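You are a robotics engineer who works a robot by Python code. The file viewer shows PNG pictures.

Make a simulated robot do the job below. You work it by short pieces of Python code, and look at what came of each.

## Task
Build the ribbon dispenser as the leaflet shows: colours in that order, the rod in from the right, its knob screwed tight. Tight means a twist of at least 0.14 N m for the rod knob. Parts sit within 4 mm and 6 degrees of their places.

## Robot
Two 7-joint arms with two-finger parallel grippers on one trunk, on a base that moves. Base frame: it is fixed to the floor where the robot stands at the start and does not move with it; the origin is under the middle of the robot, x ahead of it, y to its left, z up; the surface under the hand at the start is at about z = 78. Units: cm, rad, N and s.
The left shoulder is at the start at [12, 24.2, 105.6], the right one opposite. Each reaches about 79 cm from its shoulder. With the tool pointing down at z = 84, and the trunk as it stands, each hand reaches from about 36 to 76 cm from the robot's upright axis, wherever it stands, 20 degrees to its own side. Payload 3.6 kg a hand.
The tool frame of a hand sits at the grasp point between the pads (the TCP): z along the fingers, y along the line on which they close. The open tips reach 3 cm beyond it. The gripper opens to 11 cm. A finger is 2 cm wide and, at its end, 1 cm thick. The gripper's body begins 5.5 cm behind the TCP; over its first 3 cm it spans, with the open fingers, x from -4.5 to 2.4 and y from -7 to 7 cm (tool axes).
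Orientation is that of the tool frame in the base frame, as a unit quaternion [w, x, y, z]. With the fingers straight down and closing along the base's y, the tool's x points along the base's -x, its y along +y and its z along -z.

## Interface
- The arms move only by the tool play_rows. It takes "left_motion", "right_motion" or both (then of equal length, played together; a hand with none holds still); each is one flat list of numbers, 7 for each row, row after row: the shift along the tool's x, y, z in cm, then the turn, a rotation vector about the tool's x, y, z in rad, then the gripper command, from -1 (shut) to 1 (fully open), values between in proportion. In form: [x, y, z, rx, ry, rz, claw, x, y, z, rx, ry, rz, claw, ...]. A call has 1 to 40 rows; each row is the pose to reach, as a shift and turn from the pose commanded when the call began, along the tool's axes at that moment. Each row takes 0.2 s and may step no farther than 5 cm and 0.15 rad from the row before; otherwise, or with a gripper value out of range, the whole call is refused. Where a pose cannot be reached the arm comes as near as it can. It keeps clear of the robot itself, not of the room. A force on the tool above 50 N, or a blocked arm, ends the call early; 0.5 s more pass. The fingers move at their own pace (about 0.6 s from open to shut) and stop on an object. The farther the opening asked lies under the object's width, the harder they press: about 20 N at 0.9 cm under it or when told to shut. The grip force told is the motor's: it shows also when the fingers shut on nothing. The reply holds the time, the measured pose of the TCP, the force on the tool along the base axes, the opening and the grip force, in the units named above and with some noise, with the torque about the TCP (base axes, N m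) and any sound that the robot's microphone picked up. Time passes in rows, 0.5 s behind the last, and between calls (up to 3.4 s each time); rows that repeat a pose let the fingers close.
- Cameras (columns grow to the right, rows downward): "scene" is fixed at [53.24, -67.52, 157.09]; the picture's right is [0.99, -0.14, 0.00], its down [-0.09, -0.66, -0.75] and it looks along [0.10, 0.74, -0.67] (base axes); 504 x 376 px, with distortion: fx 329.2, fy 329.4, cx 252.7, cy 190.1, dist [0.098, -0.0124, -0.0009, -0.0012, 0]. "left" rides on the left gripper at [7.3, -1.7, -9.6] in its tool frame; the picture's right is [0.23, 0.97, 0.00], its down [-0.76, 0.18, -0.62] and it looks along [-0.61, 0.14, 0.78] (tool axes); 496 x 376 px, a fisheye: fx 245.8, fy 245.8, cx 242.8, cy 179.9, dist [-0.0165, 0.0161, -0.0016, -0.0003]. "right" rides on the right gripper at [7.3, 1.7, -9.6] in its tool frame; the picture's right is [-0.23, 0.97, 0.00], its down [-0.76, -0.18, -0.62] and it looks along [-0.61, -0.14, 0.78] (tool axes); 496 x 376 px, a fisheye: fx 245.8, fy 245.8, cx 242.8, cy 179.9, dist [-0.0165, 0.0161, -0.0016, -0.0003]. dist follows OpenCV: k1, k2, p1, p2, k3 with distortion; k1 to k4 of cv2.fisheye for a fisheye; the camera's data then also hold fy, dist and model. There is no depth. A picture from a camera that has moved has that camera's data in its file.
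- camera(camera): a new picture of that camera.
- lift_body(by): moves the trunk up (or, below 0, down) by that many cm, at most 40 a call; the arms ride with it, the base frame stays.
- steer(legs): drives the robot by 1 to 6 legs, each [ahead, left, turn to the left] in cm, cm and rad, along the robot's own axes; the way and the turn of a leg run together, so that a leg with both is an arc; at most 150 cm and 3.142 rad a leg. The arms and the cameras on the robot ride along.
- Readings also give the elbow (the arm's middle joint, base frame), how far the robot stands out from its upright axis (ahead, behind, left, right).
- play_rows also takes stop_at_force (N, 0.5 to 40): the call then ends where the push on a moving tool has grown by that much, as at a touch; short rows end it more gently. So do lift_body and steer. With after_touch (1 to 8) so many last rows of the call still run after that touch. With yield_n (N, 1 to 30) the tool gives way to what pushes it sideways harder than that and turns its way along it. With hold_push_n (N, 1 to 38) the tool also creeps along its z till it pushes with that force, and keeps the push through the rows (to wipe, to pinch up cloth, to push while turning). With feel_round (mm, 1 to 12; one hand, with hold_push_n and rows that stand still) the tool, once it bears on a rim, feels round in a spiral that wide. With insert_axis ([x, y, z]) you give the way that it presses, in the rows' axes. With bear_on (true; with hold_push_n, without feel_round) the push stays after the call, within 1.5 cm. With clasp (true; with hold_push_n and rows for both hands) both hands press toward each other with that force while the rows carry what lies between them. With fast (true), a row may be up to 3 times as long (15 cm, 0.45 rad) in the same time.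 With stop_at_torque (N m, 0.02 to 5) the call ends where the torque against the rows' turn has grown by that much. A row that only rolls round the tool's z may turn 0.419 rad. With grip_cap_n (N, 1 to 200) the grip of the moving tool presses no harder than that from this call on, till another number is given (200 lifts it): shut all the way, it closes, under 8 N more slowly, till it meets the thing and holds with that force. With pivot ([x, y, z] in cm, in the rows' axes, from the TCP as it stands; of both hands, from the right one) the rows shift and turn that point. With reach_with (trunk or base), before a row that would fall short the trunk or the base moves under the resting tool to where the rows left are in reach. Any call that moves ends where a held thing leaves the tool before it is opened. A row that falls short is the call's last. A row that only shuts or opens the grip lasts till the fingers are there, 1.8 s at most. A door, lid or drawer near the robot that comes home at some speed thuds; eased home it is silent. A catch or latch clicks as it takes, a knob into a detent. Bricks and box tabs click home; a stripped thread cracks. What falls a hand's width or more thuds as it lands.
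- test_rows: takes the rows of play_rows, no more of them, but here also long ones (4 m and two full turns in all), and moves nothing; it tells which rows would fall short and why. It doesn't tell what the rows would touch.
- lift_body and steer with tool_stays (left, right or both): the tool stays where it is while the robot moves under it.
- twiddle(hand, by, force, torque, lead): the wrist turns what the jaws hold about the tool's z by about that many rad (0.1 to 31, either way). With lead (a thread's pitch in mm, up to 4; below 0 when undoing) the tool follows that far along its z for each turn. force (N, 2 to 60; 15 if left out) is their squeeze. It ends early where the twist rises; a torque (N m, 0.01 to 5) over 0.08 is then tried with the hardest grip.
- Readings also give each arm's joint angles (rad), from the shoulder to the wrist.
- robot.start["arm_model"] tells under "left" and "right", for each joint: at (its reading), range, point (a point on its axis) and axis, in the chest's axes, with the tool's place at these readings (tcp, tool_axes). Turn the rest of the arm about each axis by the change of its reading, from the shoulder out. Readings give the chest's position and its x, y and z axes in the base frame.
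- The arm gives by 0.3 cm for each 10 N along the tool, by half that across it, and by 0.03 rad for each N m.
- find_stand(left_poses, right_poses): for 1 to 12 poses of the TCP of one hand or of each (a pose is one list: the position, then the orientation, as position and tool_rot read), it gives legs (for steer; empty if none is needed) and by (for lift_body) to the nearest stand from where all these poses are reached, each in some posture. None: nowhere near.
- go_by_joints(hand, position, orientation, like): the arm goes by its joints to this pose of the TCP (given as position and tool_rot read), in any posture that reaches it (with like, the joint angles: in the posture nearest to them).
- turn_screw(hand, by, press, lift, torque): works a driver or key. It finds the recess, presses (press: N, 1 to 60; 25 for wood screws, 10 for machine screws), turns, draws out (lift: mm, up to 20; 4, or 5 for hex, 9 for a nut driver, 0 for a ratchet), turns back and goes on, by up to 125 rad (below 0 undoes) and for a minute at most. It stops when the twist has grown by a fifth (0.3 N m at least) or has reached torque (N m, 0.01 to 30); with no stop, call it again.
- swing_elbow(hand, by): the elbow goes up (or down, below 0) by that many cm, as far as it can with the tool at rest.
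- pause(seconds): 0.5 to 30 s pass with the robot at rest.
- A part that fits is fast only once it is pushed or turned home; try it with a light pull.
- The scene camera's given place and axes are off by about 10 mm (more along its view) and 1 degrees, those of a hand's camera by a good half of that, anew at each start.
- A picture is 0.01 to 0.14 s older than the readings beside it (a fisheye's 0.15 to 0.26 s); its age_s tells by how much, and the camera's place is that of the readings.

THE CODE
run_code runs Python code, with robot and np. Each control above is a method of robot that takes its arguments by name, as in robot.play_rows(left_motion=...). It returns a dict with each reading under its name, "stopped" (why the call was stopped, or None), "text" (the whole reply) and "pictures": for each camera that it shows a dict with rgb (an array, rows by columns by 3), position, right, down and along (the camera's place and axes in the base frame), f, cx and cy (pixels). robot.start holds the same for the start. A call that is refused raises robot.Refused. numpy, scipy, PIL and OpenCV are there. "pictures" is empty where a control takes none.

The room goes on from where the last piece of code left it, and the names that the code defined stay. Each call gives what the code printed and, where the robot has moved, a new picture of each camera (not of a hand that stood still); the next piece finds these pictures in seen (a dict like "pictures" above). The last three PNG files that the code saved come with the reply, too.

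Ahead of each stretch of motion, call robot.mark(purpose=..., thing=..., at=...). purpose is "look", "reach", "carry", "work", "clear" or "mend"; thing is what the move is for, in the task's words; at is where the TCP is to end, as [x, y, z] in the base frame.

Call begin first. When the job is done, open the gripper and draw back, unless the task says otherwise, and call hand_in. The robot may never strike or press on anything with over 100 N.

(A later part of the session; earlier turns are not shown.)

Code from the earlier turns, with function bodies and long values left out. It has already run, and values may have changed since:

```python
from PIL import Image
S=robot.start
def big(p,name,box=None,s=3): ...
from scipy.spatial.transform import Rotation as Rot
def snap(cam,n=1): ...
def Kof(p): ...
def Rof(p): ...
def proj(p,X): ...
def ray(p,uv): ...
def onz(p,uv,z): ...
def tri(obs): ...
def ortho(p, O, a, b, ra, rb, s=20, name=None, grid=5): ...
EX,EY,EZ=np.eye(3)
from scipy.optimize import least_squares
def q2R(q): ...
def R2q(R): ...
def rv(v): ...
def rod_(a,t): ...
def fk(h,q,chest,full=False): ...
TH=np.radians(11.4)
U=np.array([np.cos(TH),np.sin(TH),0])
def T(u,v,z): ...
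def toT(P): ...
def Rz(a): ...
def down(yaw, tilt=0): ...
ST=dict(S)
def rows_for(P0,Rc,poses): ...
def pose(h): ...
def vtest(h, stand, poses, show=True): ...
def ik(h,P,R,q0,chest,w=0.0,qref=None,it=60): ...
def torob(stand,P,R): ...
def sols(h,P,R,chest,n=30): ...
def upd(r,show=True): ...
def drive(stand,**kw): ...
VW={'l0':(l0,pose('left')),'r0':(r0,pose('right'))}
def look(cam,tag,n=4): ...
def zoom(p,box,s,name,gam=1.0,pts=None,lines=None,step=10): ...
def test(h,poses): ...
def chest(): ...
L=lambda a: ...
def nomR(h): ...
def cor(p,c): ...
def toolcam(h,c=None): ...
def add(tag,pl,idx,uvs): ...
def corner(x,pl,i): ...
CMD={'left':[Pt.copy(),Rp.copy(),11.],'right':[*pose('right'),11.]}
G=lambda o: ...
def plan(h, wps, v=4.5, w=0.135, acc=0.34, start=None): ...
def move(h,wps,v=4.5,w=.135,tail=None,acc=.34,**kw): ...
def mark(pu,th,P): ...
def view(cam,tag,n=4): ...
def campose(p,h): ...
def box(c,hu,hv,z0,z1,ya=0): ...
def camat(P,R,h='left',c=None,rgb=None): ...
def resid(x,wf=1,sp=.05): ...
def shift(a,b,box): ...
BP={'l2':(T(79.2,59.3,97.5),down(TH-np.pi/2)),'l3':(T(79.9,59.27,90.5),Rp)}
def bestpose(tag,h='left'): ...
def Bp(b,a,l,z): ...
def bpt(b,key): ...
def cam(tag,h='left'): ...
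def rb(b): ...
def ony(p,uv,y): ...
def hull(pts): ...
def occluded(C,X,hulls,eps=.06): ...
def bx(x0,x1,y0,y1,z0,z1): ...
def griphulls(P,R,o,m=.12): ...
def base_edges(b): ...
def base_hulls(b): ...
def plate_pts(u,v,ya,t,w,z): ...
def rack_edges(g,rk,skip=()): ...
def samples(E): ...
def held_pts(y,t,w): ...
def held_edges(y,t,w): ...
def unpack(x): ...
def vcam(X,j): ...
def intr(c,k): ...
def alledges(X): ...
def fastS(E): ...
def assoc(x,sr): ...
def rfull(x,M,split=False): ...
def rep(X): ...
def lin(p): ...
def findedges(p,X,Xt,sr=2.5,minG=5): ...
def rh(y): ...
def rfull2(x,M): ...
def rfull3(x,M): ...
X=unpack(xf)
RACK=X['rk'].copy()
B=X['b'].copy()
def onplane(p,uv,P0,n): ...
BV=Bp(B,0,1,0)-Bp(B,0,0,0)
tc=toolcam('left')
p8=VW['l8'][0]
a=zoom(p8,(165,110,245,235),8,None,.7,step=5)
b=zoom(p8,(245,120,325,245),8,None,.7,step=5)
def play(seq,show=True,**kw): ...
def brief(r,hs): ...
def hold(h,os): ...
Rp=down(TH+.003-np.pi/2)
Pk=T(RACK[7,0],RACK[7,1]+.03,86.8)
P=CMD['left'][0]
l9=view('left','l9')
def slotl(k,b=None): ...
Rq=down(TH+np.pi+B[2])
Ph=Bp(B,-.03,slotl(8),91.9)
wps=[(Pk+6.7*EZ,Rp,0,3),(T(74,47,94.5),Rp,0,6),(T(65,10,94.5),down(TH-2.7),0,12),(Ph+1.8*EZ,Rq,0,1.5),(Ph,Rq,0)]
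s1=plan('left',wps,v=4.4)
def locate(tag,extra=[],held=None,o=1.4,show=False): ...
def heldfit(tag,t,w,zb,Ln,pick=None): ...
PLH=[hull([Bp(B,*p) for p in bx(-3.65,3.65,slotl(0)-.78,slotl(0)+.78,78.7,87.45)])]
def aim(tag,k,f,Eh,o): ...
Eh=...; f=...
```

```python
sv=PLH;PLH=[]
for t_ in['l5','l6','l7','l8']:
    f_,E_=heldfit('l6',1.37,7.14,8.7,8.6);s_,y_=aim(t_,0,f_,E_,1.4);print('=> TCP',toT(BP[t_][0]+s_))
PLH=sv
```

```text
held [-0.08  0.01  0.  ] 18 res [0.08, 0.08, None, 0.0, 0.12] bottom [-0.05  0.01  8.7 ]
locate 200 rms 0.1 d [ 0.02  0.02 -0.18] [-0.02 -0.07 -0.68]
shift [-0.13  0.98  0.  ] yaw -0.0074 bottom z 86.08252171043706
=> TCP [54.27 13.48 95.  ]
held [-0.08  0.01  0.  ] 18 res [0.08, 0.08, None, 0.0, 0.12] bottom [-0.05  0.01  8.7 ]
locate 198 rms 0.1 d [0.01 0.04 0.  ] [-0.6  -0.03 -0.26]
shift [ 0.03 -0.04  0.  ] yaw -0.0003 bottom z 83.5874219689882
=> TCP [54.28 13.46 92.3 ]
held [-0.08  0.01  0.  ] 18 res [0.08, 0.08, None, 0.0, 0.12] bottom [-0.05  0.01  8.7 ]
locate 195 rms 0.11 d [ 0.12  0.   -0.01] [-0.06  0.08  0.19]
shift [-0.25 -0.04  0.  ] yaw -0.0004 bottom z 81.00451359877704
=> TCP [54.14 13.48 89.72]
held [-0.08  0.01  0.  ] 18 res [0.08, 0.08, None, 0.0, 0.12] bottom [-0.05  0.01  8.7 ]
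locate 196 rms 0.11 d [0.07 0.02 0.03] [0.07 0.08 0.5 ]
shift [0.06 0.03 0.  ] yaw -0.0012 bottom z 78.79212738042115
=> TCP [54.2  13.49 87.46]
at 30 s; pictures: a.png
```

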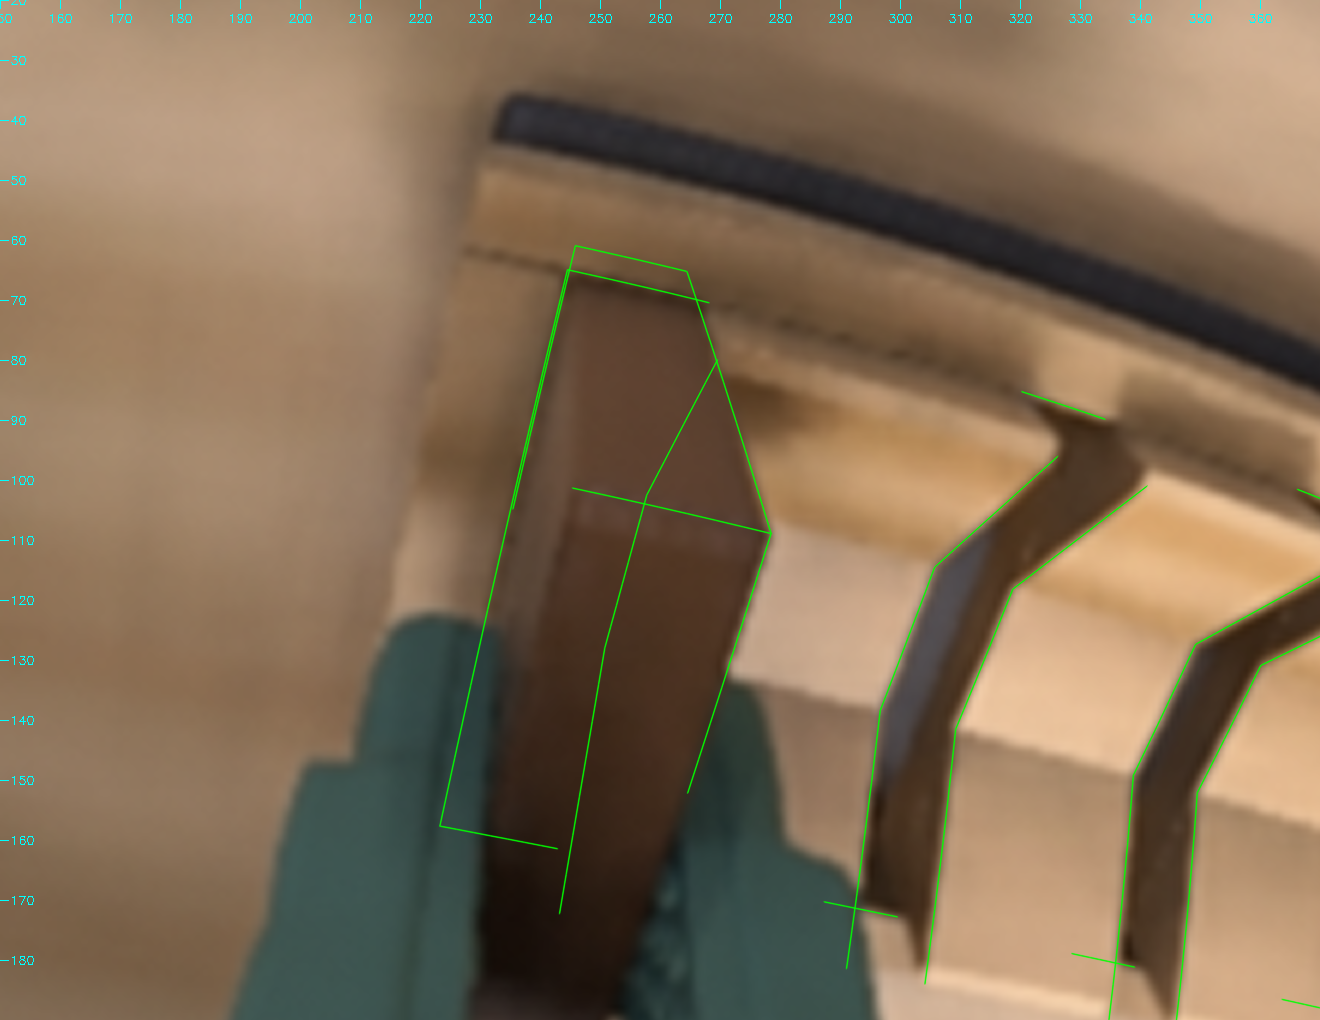

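```python
def insert(sh,yaw,zb,F=6):
    P,R,_=CMD['left'];R=Rz(yaw)@R;P1=P+sh;P1[2]-=.15;P2=P1.copy();P2[2]=78.75+zb-.45
    r=move('left',[(P1,R,0),(P2,R,0)],v=.42,acc=.5,stop_at_force=F)
    print('bottom at',round(ST['left_position'][2]-zb,2));return r
r=insert(T(.17,-.08,0),-.001,8.7)
look('left','l11');zoom(VW['l11'][0],(150,20,330,190),6,'a.png',.8);
```

```text
t 33.0 stopped: stopped in row 13 (left hand): the force on the tool changed by as much as was asked; the commanded pose now l
   left T [ 54.14 -14.02  87.47] F [ 0.88 -2.73 -0.3 ] M [-0.1  -0.04  0.  ] open 1.38 19.9 q [ 1.67 -0.33 -1.13  0.79  1.87 -2.22 -0.83]
bottom at 78.77
at 33 s; pictures: scene, left, a.png
```

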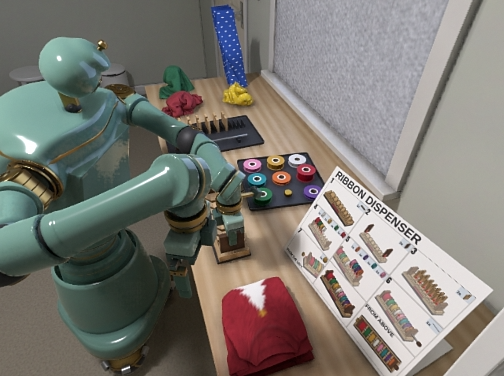

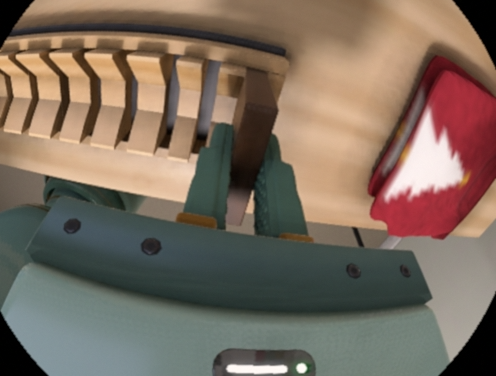

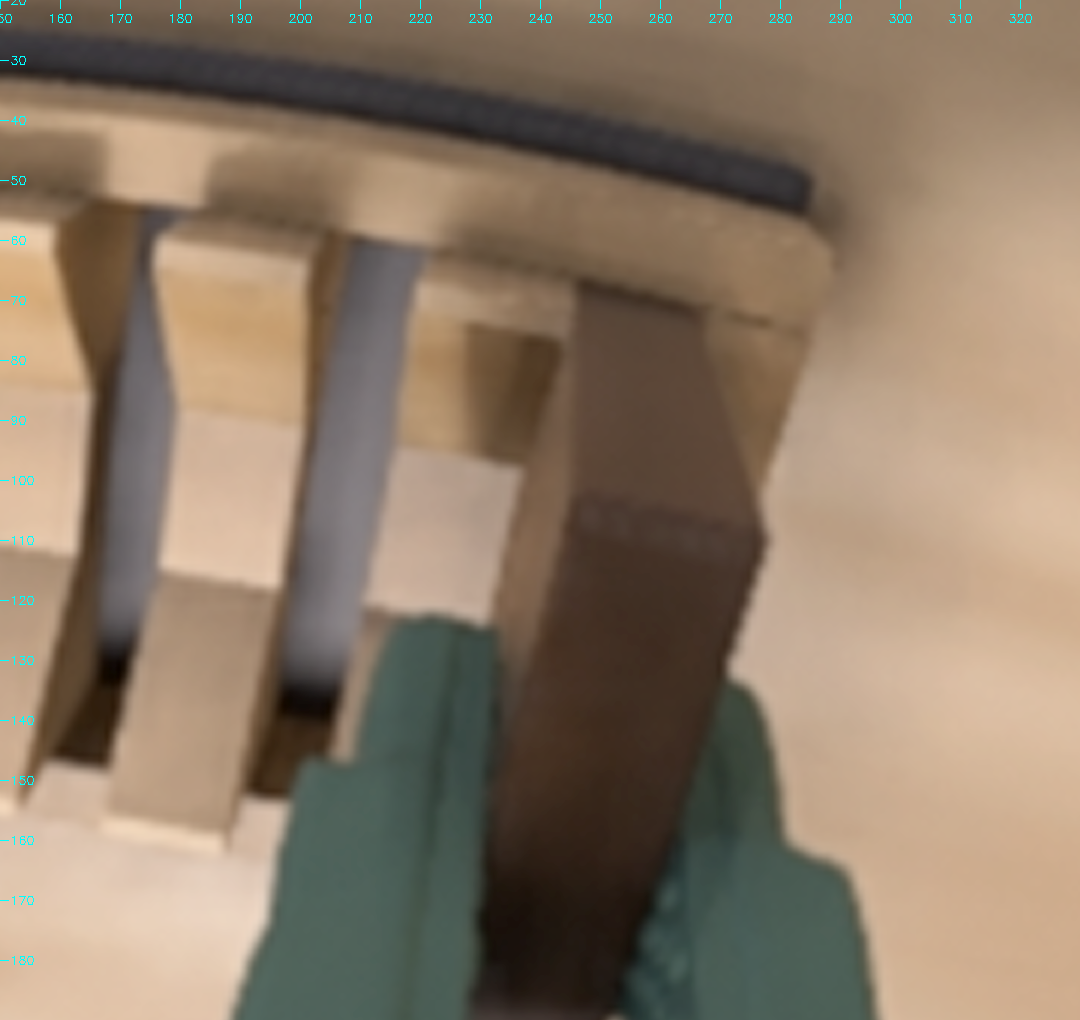

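```python
PLH.append(hull([Bp(B,*p) for p in bx(-3.65,3.65,slotl(8)-.78,slotl(8)+.78,78.7,87.45)]))
c4=vcam(X,4)[0]
print('notch bottom',toT(onplane(c4,[(127.7,101.3),(114.3,112.5)],T(RACK[6,0]+.47,0,0),U)[:1]),'hole',toT(onplane(c4,[(189,119.5),(186,138.5)],T(RACK[7,0]+.68,0,0),U)))
ZP=84.65;ZB=ZP-78.1
def fetch(i,rel,via=[]):
    P,R,_=CMD['left'];Pk=T(RACK[i,0],RACK[i,1],ZP);Pu=P.copy();Pu[2]=93
    mark('clear','plate just set',Pu)
    a=hold('left',[rel])
    b=plan('left',[(P+[0,0,max(87.6+3.2-P[2],1)],R,rel,0),(Pu,R,max(rel,2),1.8)]+via+[(Pk+6.5*EZ,Rp,2.4,2.2),(Pk,Rp,2.4)],v=4.2,start=[P,R,rel])
    rr=test('left',b)
    if 'every' not in rr['text']: return
    n=next(k for k,q in enumerate(b) if q[0][2]>91)
    mark('reach','divider',Pk)
    r=play({'left':a+b+[(Pk,Rp,0)]*2})
    look('left','g');BP['g']=tuple(CMD['left'][:2]);f,Eh=heldfit('g',.95,7.14,ZB,6.62)
    c=toolcam('left');c['rgb']=VW['g'][0]['rgb'];zoom(c,(180,20,340,240),4,'b.png',.8,lines=[e[:2] for e in Eh])
    return f,Eh
f,Eh=fetch(6,2.6,[(T(61,14,93.5),down(TH-2.7),2.4,12)])
```

```text
notch bottom [[72.21 59.79 82.45]] hole [[76.43 59.56 83.17]
 [76.43 58.39 83.4 ]]
every row is in reach
t 39.2 stopped: 
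   left T [71.66 59.14 84.54] F [-0.07 -0.27 -0.04] M [-0.01  0.01  0.02] open 0.95 19.7 q [ 1.55  1.75 -1.4   1.65  2.15 -1.74 -0.63]
held [-0.25  0.05 -0.  ] 24 res [-0.2, -0.06, 0.38, -0.04, -0.27] bottom [-0.25  0.05  6.55]
at 39 s; pictures: scene, left, b.png
```

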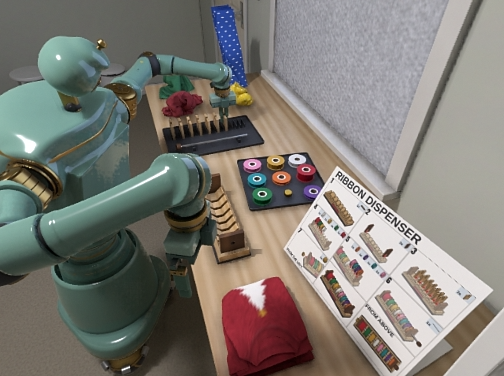

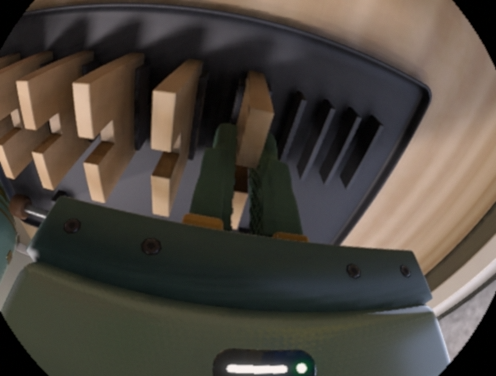

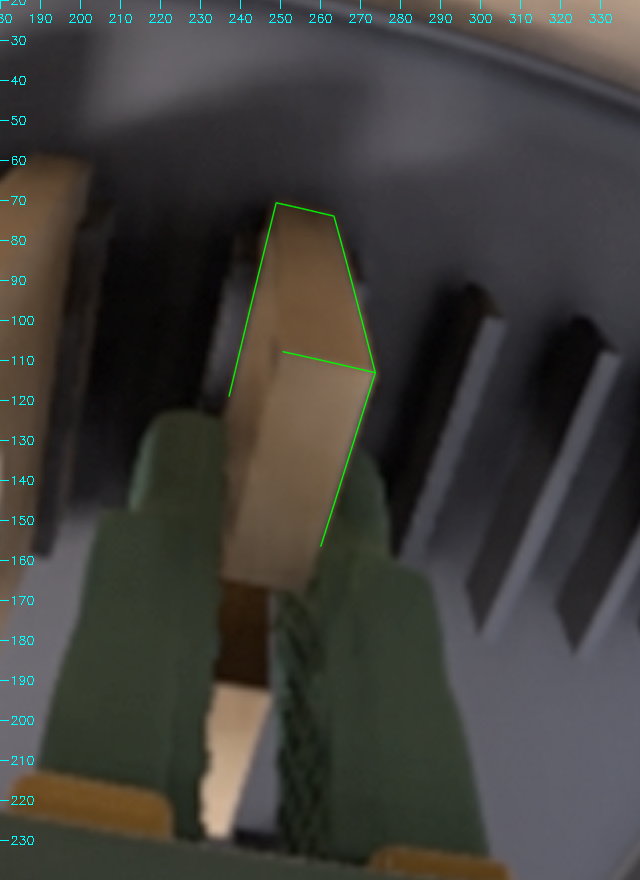

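```python
def carry(k,f,Eh,dv=0.):
    P,R,_=CMD['left'];Ph=Bp(B,-f(0,0,1)[0],slotl(k)+dv,83.15+ZB);Pt_=toT(P)
    if slotl(k)<0: mid=[(T(max(Pt_[0]-3,62),47,93.5),Rp,0,6),(T(64.5,12,93.5),down(TH-2.65),0,10)]
    else: mid=[(T(max(Pt_[0]-3,56),47,94.6),Rp,0,6),(T(58.5,21,95.3),down(TH-2.7),0,8)]
    wps=[(P+(92.6-P[2])*EZ,Rp,0,2.5)]+mid+[(Ph+(93.3-Ph[2] if slotl(k)<0 else 95-Ph[2])*EZ,Rq,0,1.5),(Ph,Rq,0)]
    s1=plan('left',wps,v=4.4);rr=test('left',s1)
    if 'every' not in rr['text']: return
    mark('carry','divider',Ph-4.4*EZ);r=play({'left':s1})
    tag='h%d'%k;look('left',tag);BP[tag]=tuple(CMD['left'][:2])
    f2,E2=heldfit(tag,.95,7.14,ZB,6.62)
    return aim(tag,k,f,Eh,.95)
sh,yaw=carry(7,f,Eh,.3)
```

```text
every row is in reach
t 43.9 stopped: 
   left T [ 54.09 -10.75  89.44] F [-0.96  0.3  -0.5 ] M [-0.03 -0.04 -0.03] open 0.95 20.2 q [ 1.66 -0.2  -1.12  1.04  2.05 -2.4  -0.61]
held [-0.23  0.02  0.01] 24 res [-0.03, -0.2, -0.34, -0.22, 0.06] bottom [-0.19  0.02  6.55]
locate 170 rms 0.15 d [-0.18  0.27  0.05] [-0.04 -0.13  0.47]
shift [ 0.21 -0.54  0.  ] yaw 0.0039 bottom z 83.1360881717902
at 44 s; pictures: scene, left, a.png
```

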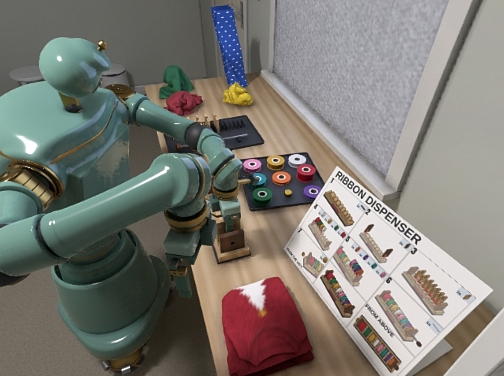

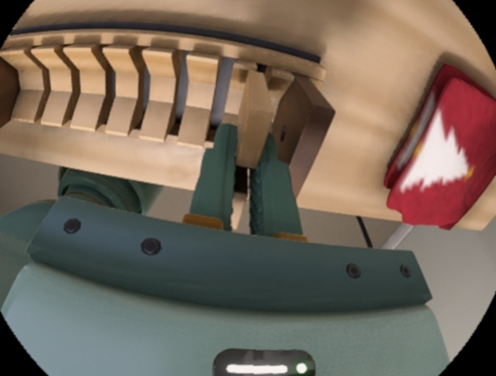

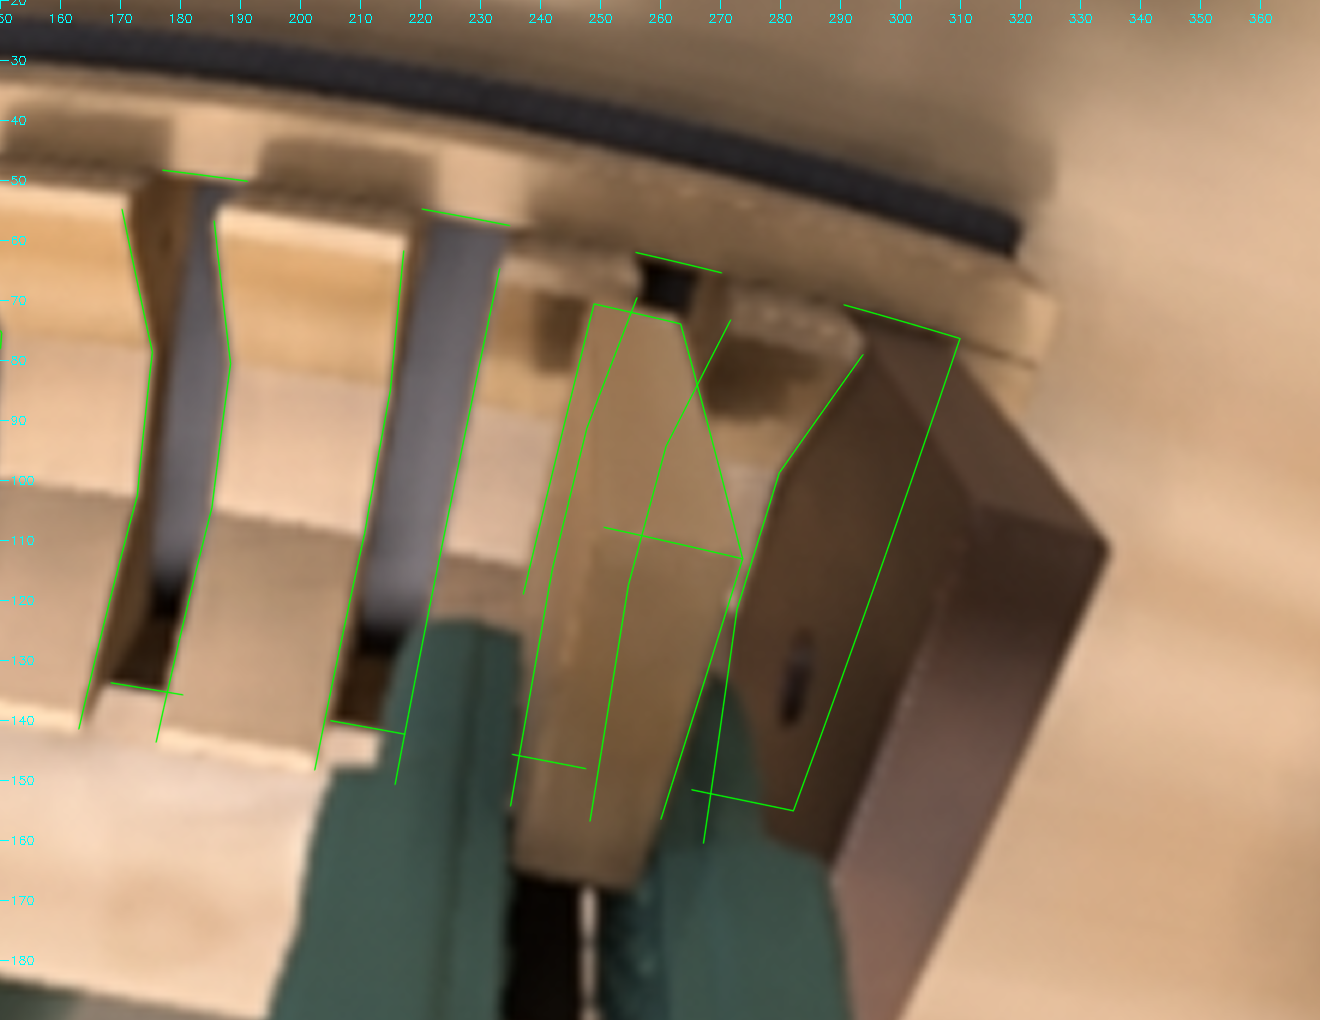

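```python
def insert(sh,yaw,zb,F=6):
    P,R,_=CMD['left'];R=Rz(yaw)@R;P1=P+sh;P1[2]-=.1;P2=P1.copy();P2[2]=78.75+zb-.45
    r=play({'left':[(P1,R,0)]+plan('left',[(P2,R,0)],v=.48,acc=.3,start=[P1,R,0])},stop_at_force=F)
    print('bottom at',round(ST['left_position'][2]-zb,2))
    look('left','i');zoom(VW['i'][0],(150,20,350,240),4,'a.png',.8)
    return r
r=insert(T(.15,-.555,0),.003,ZB)
```

```text
t 47.2 stopped: stopped in row 14 (left hand): the force on the tool changed by as much as was asked; the commanded pose now l
   left T [ 54.34 -11.36  85.22] F [-3.33  0.67  1.  ] M [-0.01  0.11  0.01] open 0.95 20.0 q [ 1.57 -0.22 -1.11  0.99  1.89 -2.3  -0.72]
bottom at 78.67
at 47 s; pictures: scene, left, a.png
```

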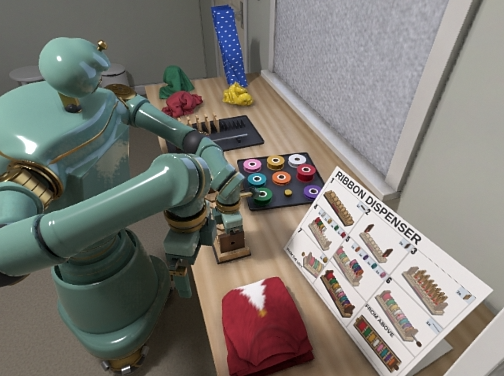

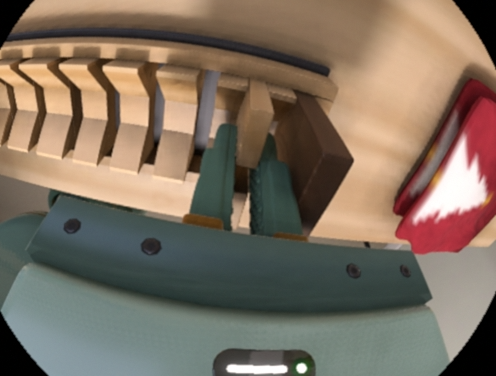

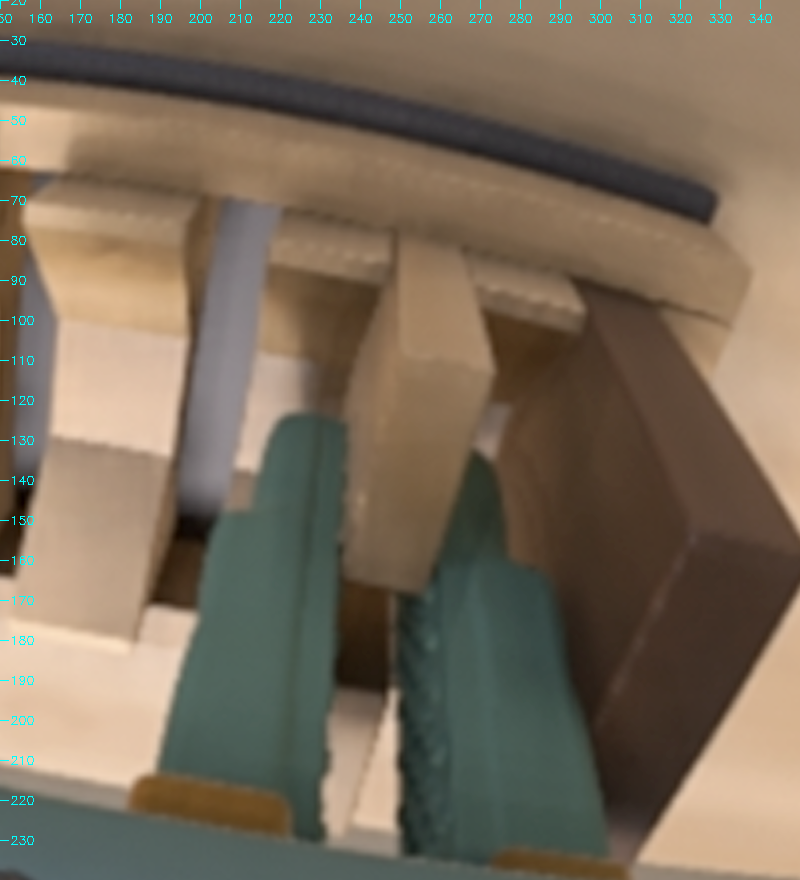

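```python
def addhull(k): PLH.append(hull([Bp(B,*p) for p in bx(-3.65,3.65,slotl(k)-.55,slotl(k)+.55,78.7,85.45)]))
def fetch(i,rel,via=[],dv=-.15):
    P,R,_=CMD['left'];Pk=T(RACK[i,0],RACK[i,1]+dv,ZP);Pu=P.copy();Pu[2]=93.3
    mark('clear','divider just set',Pu)
    a=hold('left',[rel])+[(P+z*EZ,R,rel) for z in(.4,1.2,2.3,3.6)];P1=P+3.6*EZ
    b=plan('left',[(P+(91-P[2])*EZ,R,rel,0),(Pu,R,max(rel,2),1.8)]+via+[(Pk+7.5*EZ,Rp,2.4,2.5),(Pk,Rp,2.4)],v=4.2,start=[P1,R,rel])
    rr=test('left',b)
    if 'every' not in rr['text']: raise Exception('reach')
    mark('reach','divider',Pk)
    r=play({'left':a+b+[(Pk,Rp,0)]*2})
    look('left','g');BP['g']=tuple(CMD['left'][:2]);f,Eh=heldfit('g',.95,7.14,ZB,6.62)
    c=toolcam('left');c['rgb']=VW['g'][0]['rgb'];zoom(c,(180,20,340,240),3,'b.png',.8,lines=[e[:2] for e in Eh])
    assert .85<ST['left_opening']<1.05 and not r['stopped']
    return f,Eh
addhull(7)
VIA=[(T(61,14,93.5),down(TH-2.7),2.4,12)]
f,Eh=fetch(5,1.35,VIA)
sh,yaw=carry(6,f,Eh)
```

```text
every row is in reach
t 54.0 stopped: 
   left T [67.73 58.62 84.74] F [0.2  0.36 0.17] M [-0.03  0.02  0.01] open 0.96 20.5 q [ 1.68  1.87 -1.5   1.83  2.15 -1.76 -0.56]
held [ 0.49  0.06 -0.1 ] 16 res [-0.01, -0.01, -0.01, 0.1, -0.0] bottom [-0.17  0.06  6.52]
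every row is in reach
t 58.5 stopped: 
   left T [54.17 -8.7  89.73] F [ 0.31  0.04 -0.6 ] M [ 0.01 -0.02  0.  ] open 0.96 20.0 q [ 1.65 -0.12 -1.14  1.19  2.13 -2.44 -0.52]
held [ 0.26 -0.01  0.  ] 17 res [0.02, 0.02, 0.13, 0.01, 0.01] bottom [ 0.28 -0.01  6.55]
locate 153 rms 0.17 d [-0.12  0.13  0.25] [-0.49 -0.24 -0.14]
shift [ 0.12 -0.03  0.  ] yaw 0.0007 bottom z 83.44082547184728
at 59 s; pictures: scene, left, b.png, a.png
```

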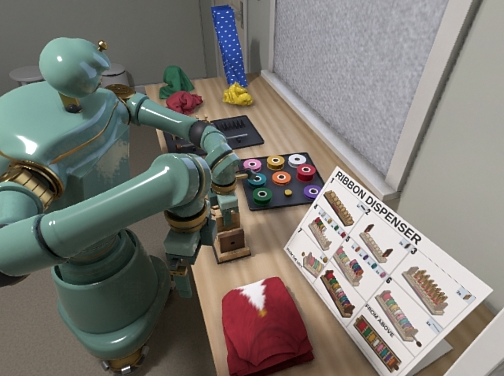

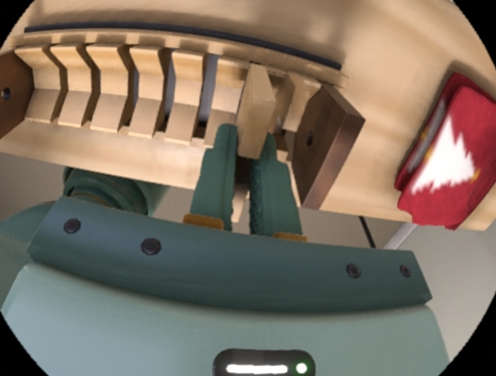

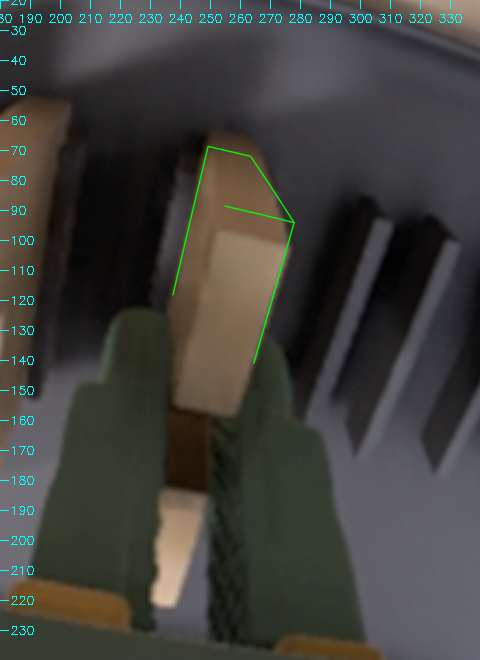

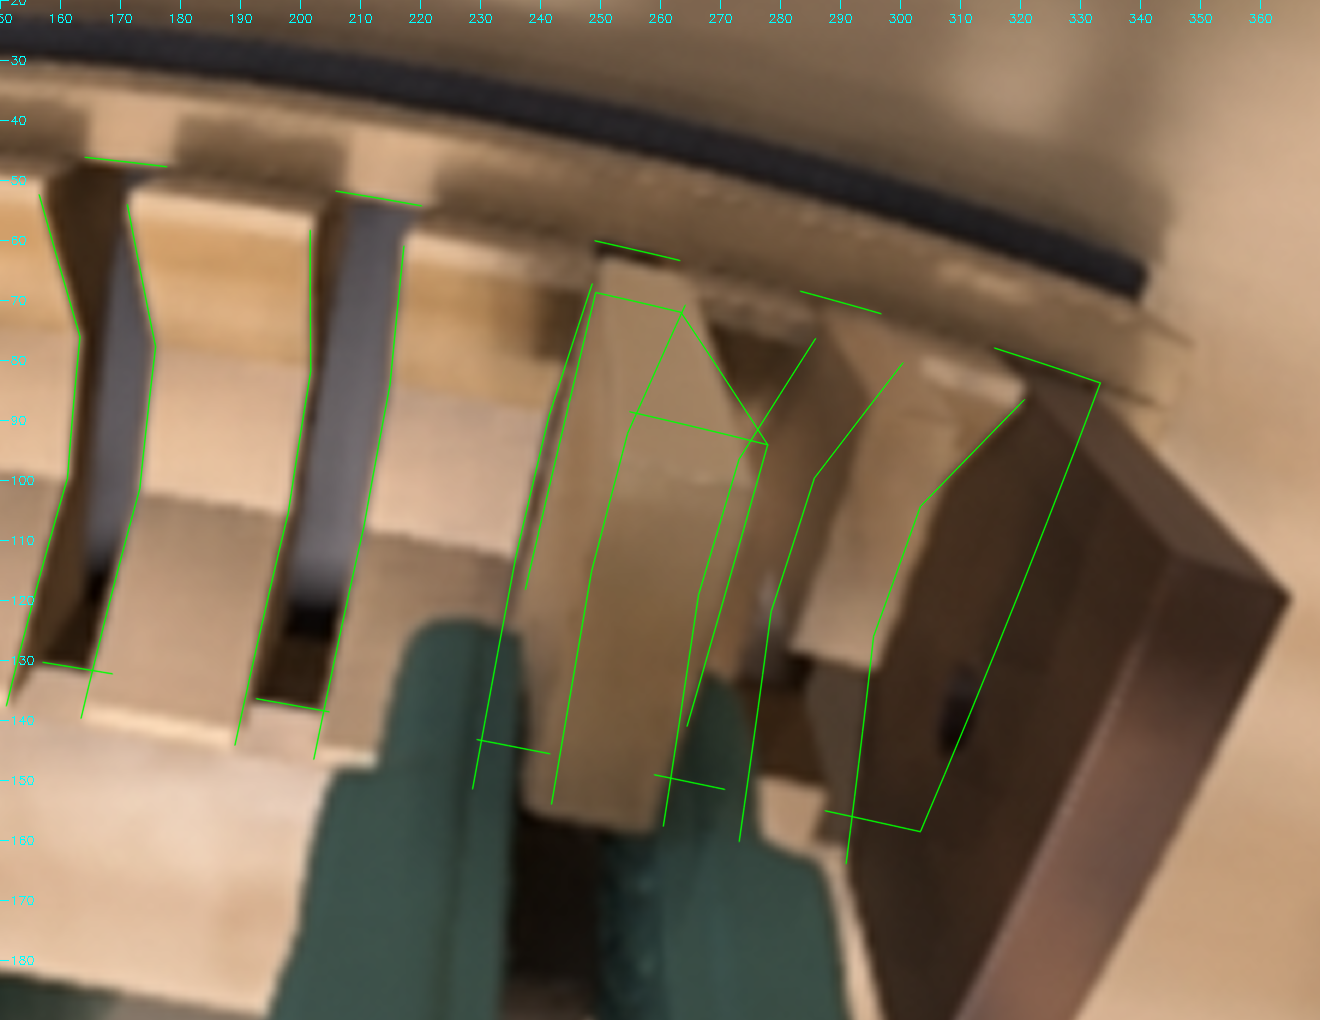

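```python
def heldfit(tag,t,w,zb,Ln):
    c=toolcam('left');c['rgb']=VW[tag][0]['rgb']
    def E(y): 
        f=held_pts([y[0],y[1],zb-Ln,y[2],Ln,0,0],t,w);n=.785/(w/2)
        return [(f(1,-1,1),f(1,1,1),5),(f(1,1,0),f(1,1,1),8),(f(1,-1,1),f(0,-1,1),4),(f(1,-1,0),f(1,1,0),5),(f(1,1,0),f(.4,1,0),3),(f(n,-1,0),f(n,1,0),5),(f(-n,-1,0),f(-n,.2,0),3)]
    best=[]
    for x_ in np.arange(-.8,.8,.04):
        Xs,D,I=fastS(E([x_,.02,0]));ok,uv,n,g_,pol=findedges(c,Xs,Xs+D,1,3);best.append((np.sum(np.minimum(g_,15)*ok*np.isin(I,[0,3,5,6])),x_))
    y=np.array([max(best)[1],.02,0])
    for sr in[2.5,1.5]:
        Xs,D,I=fastS(E(y));ok,uv,n,g_,pol=findedges(c,Xs,Xs+D,sr,4);wt=np.where(I[ok]>=5,.3,1)
        s=least_squares(lambda y:np.r_[wt*((proj(c,fastS(E(y))[0][ok])-uv[ok])*n[ok]).sum(1),y[2]/.006*.5,(y[1]-.02)/.03*.5],y,loss='soft_l1',f_scale=.5);y=s.x
    f=held_pts([y[0],y[1],zb-Ln,y[2],Ln,0,0],t,w)
    print('held',y,ok.sum(),'res',[round(float(np.mean(s.fun[:-2][I[ok]==i])),2) if (I[ok]==i).any() else None for i in range(7)],'bottom',np.round(f(0,0,1),3).tolist())
    return f,E(y)
heldfit('g',.95,7.14,ZB,6.62);heldfit('h7',.95,7.14,ZB,6.62);f,Eh=heldfit('h6',.95,7.14,ZB,6.62)
sh,yaw=aim('h6',6,f,Eh,.95)
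```

```text
held [ 0.23  0.02 -0.  ] 30 res [-0.17, -0.11, 0.2, -0.07, -0.4, 0.19, -0.13] bottom [0.222, 0.024, 6.55]
held [-0.23  0.02  0.01] 28 res [0.01, -0.2, -0.37, -0.15, -0.01, -0.15, None] bottom [-0.189, 0.018, 6.55]
held [ 0.24 -0.    0.01] 27 res [0.04, -0.07, 0.1, -0.22, -0.47, 0.11, -0.18] bottom [0.278, -0.005, 6.55]
locate 153 rms 0.17 d [-0.13  0.13  0.25] [-0.51 -0.24 -0.16]
shift [-0.33 -0.08  0.  ] yaw 0.0006 bottom z 83.4094172000067
at 59 s; pictures: a.png
```

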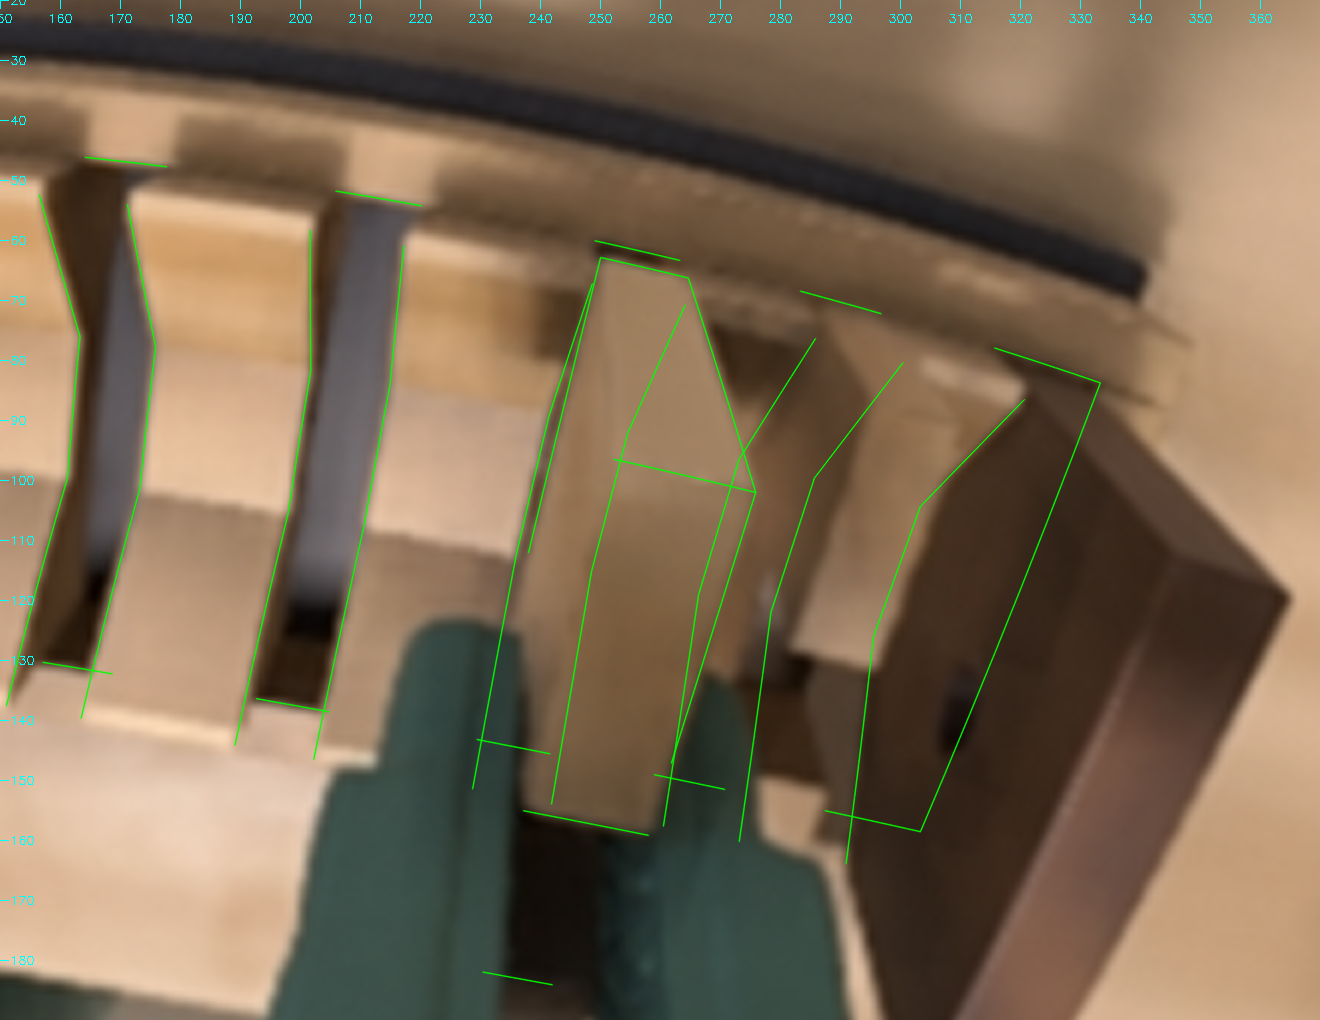

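```python
r=insert(sh+T(-.035,.01,0),0,ZB)
```

```text
t 60.2 stopped: stopped in row 6 (left hand): the force on the tool changed by as much as was asked; the commanded pose now li
   left T [53.91 -8.56 89.01] F [ 0.63 -0.43  0.1 ] M [-0.01  0.02  0.  ] open 0.96 20.1 q [ 1.63 -0.11 -1.15  1.21  2.11 -2.42 -0.52]
bottom at 82.46
at 60 s; pictures: scene, left, a.png
```

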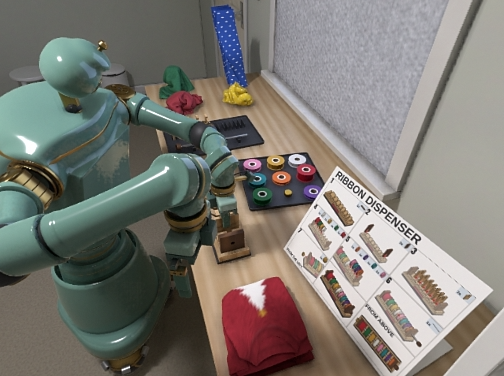

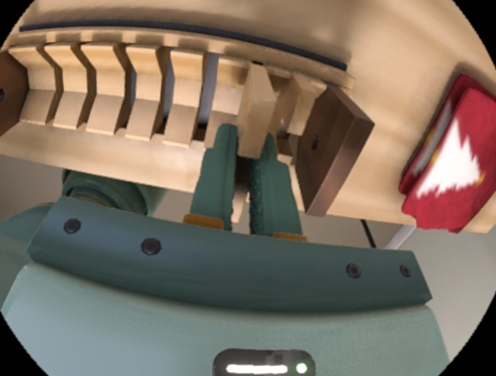

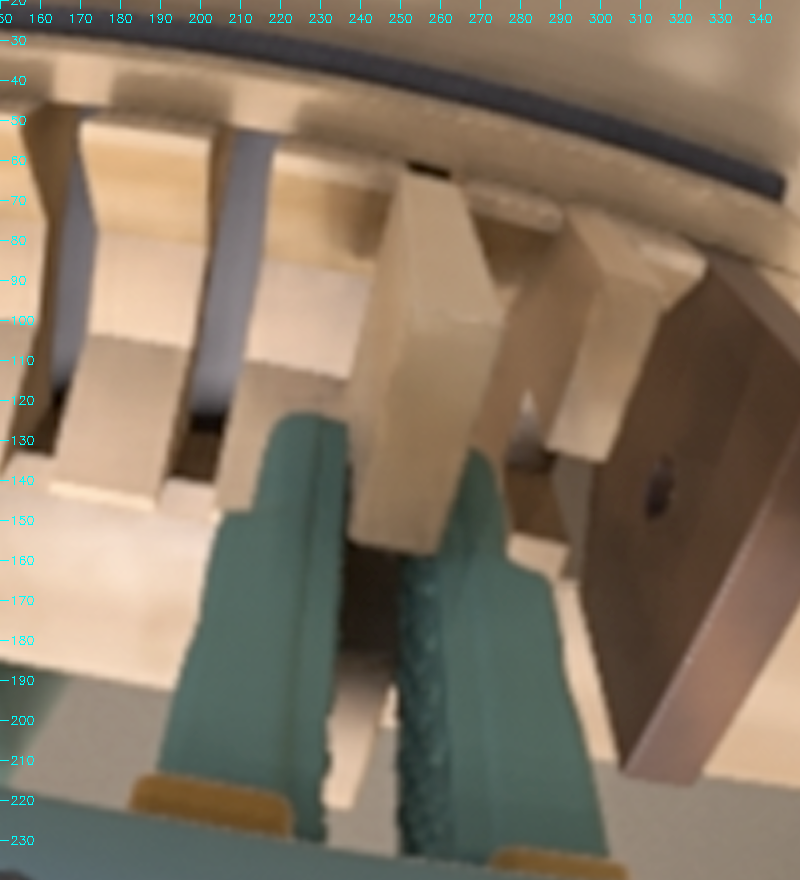

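```python
BP['i']=tuple(CMD['left'][:2]);f,Eh=heldfit('i',.95,7.14,ZB,6.62);sh,yaw=aim('i',6,f,Eh,.95)
zoom(VW['i'][0],(225,45,295,115),14,'b.png',1.2,step=5);print(toT(CMD['left'][0]),toT(BP['h6'][0]))
print(Rot.from_matrix(bestpose('i')[1]@Rq.T).as_rotvec()*1000,Rot.from_matrix(bestpose('h6')[1]@Rq.T).as_rotvec()*1000)
```

```text
held [ 0.24 -0.01  0.  ] 30 res [0.0, -0.13, -0.28, -0.38, -0.19, 0.14, -0.25] bottom [0.265, -0.007, 6.55]
locate 144 rms 0.18 d [-0.03  0.22  0.08] [-0.59 -0.22 -0.03]
shift [-0.08 -0.19  0.  ] yaw -0.0006 bottom z 82.52847062614745
[53.88 -8.62 89.  ] [54.24 -8.55 89.7 ]
[ 1.59 -3.27  0.59] [-0.31 -2.85 -0.45]
at 60 s; pictures: a.png, b.png
```

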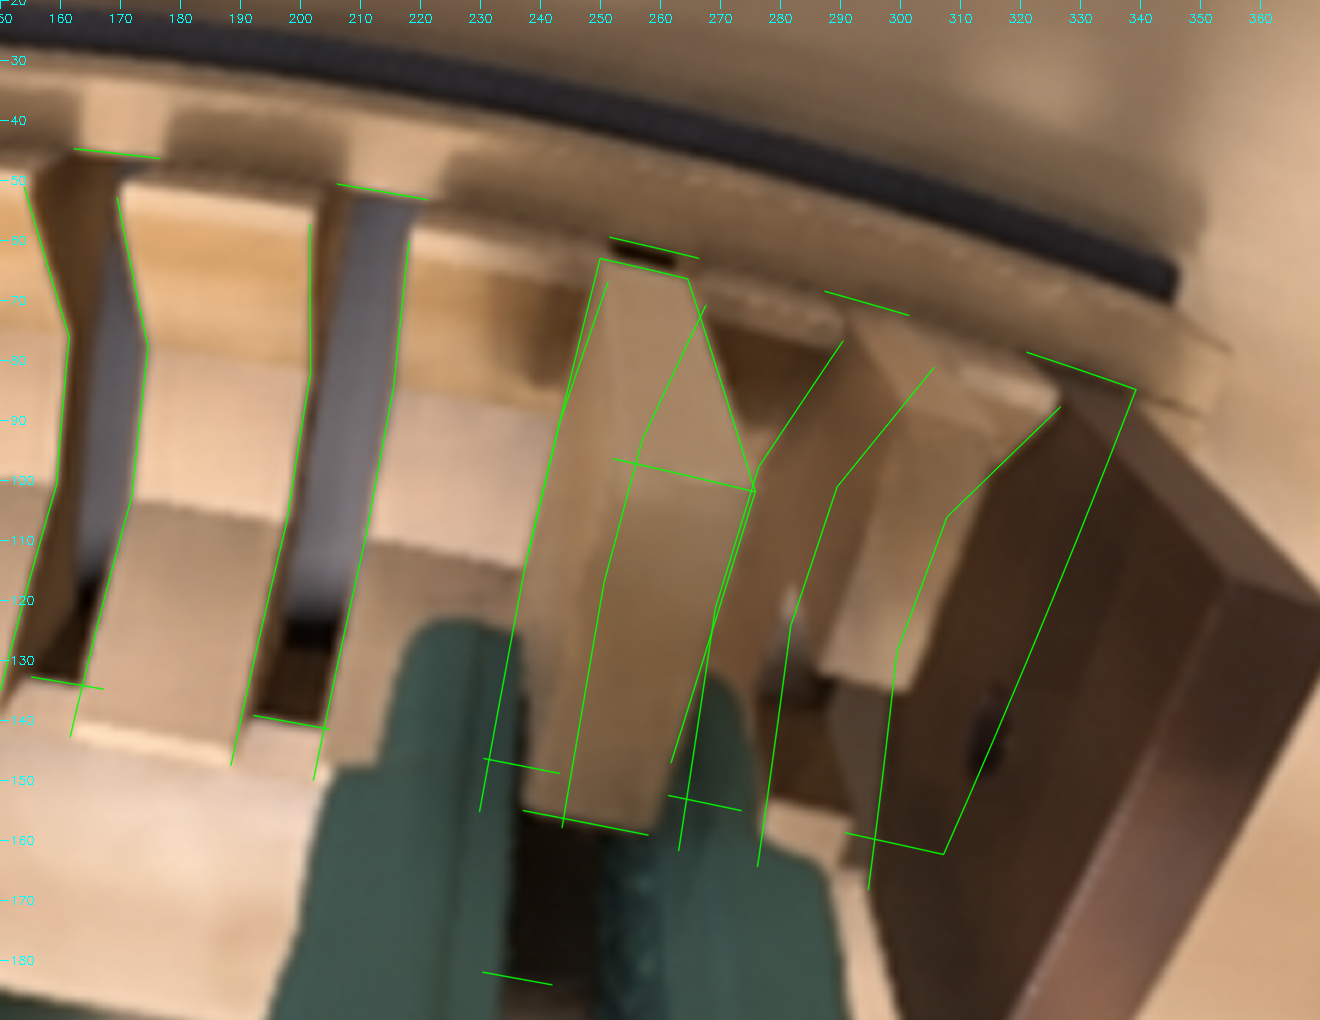

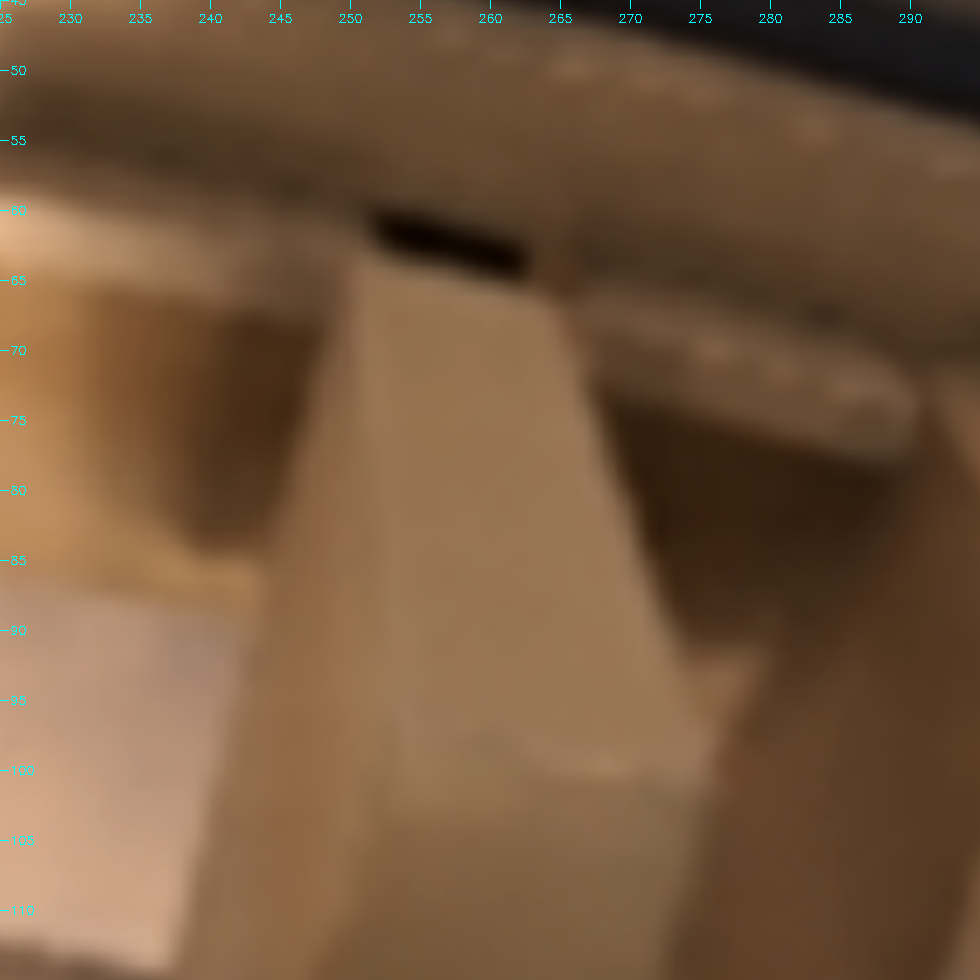

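```python
def insert(sh,yaw,zb,F=6,up=-.1):
    P,R,_=CMD['left'];R=Rz(yaw)@R;P1=P+sh;P1[2]+=up;P2=P1.copy();P2[2]=78.75+zb-.45
    r=play({'left':[(P1,R,0)]+plan('left',[(P2,R,0)],v=.48,acc=.3,start=[P1,R,0])},stop_at_force=F)
    print('bottom at',round(ST['left_position'][2]-zb,2))
    look('left','i');BP['i']=tuple(CMD['left'][:2]);zoom(VW['i'][0],(150,20,350,240),4,'b.png',.8)
    return r
r=insert(sh,0,ZB,up=.2)
sh,yaw=aim('i',6,f,Eh,.95)
```

```text
t 63.3 stopped: stopped in row 13 (left hand): the force on the tool changed by as much as was asked; the commanded pose now l
   left T [53.78 -8.78 85.43] F [1.37 0.23 0.6 ] M [ 0.05 -0.09  0.03] open 0.96 20.1 q [ 1.55 -0.12 -1.15  1.2   1.98 -2.37 -0.58]
bottom at 78.88
locate 132 rms 0.17 d [-0.07  0.22  0.06] [0.79 0.04 1.72]
shift [0.04 0.03 0.  ] yaw -0.0018 bottom z 78.92323994788998
at 63 s; pictures: scene, left, b.png, a.png
```

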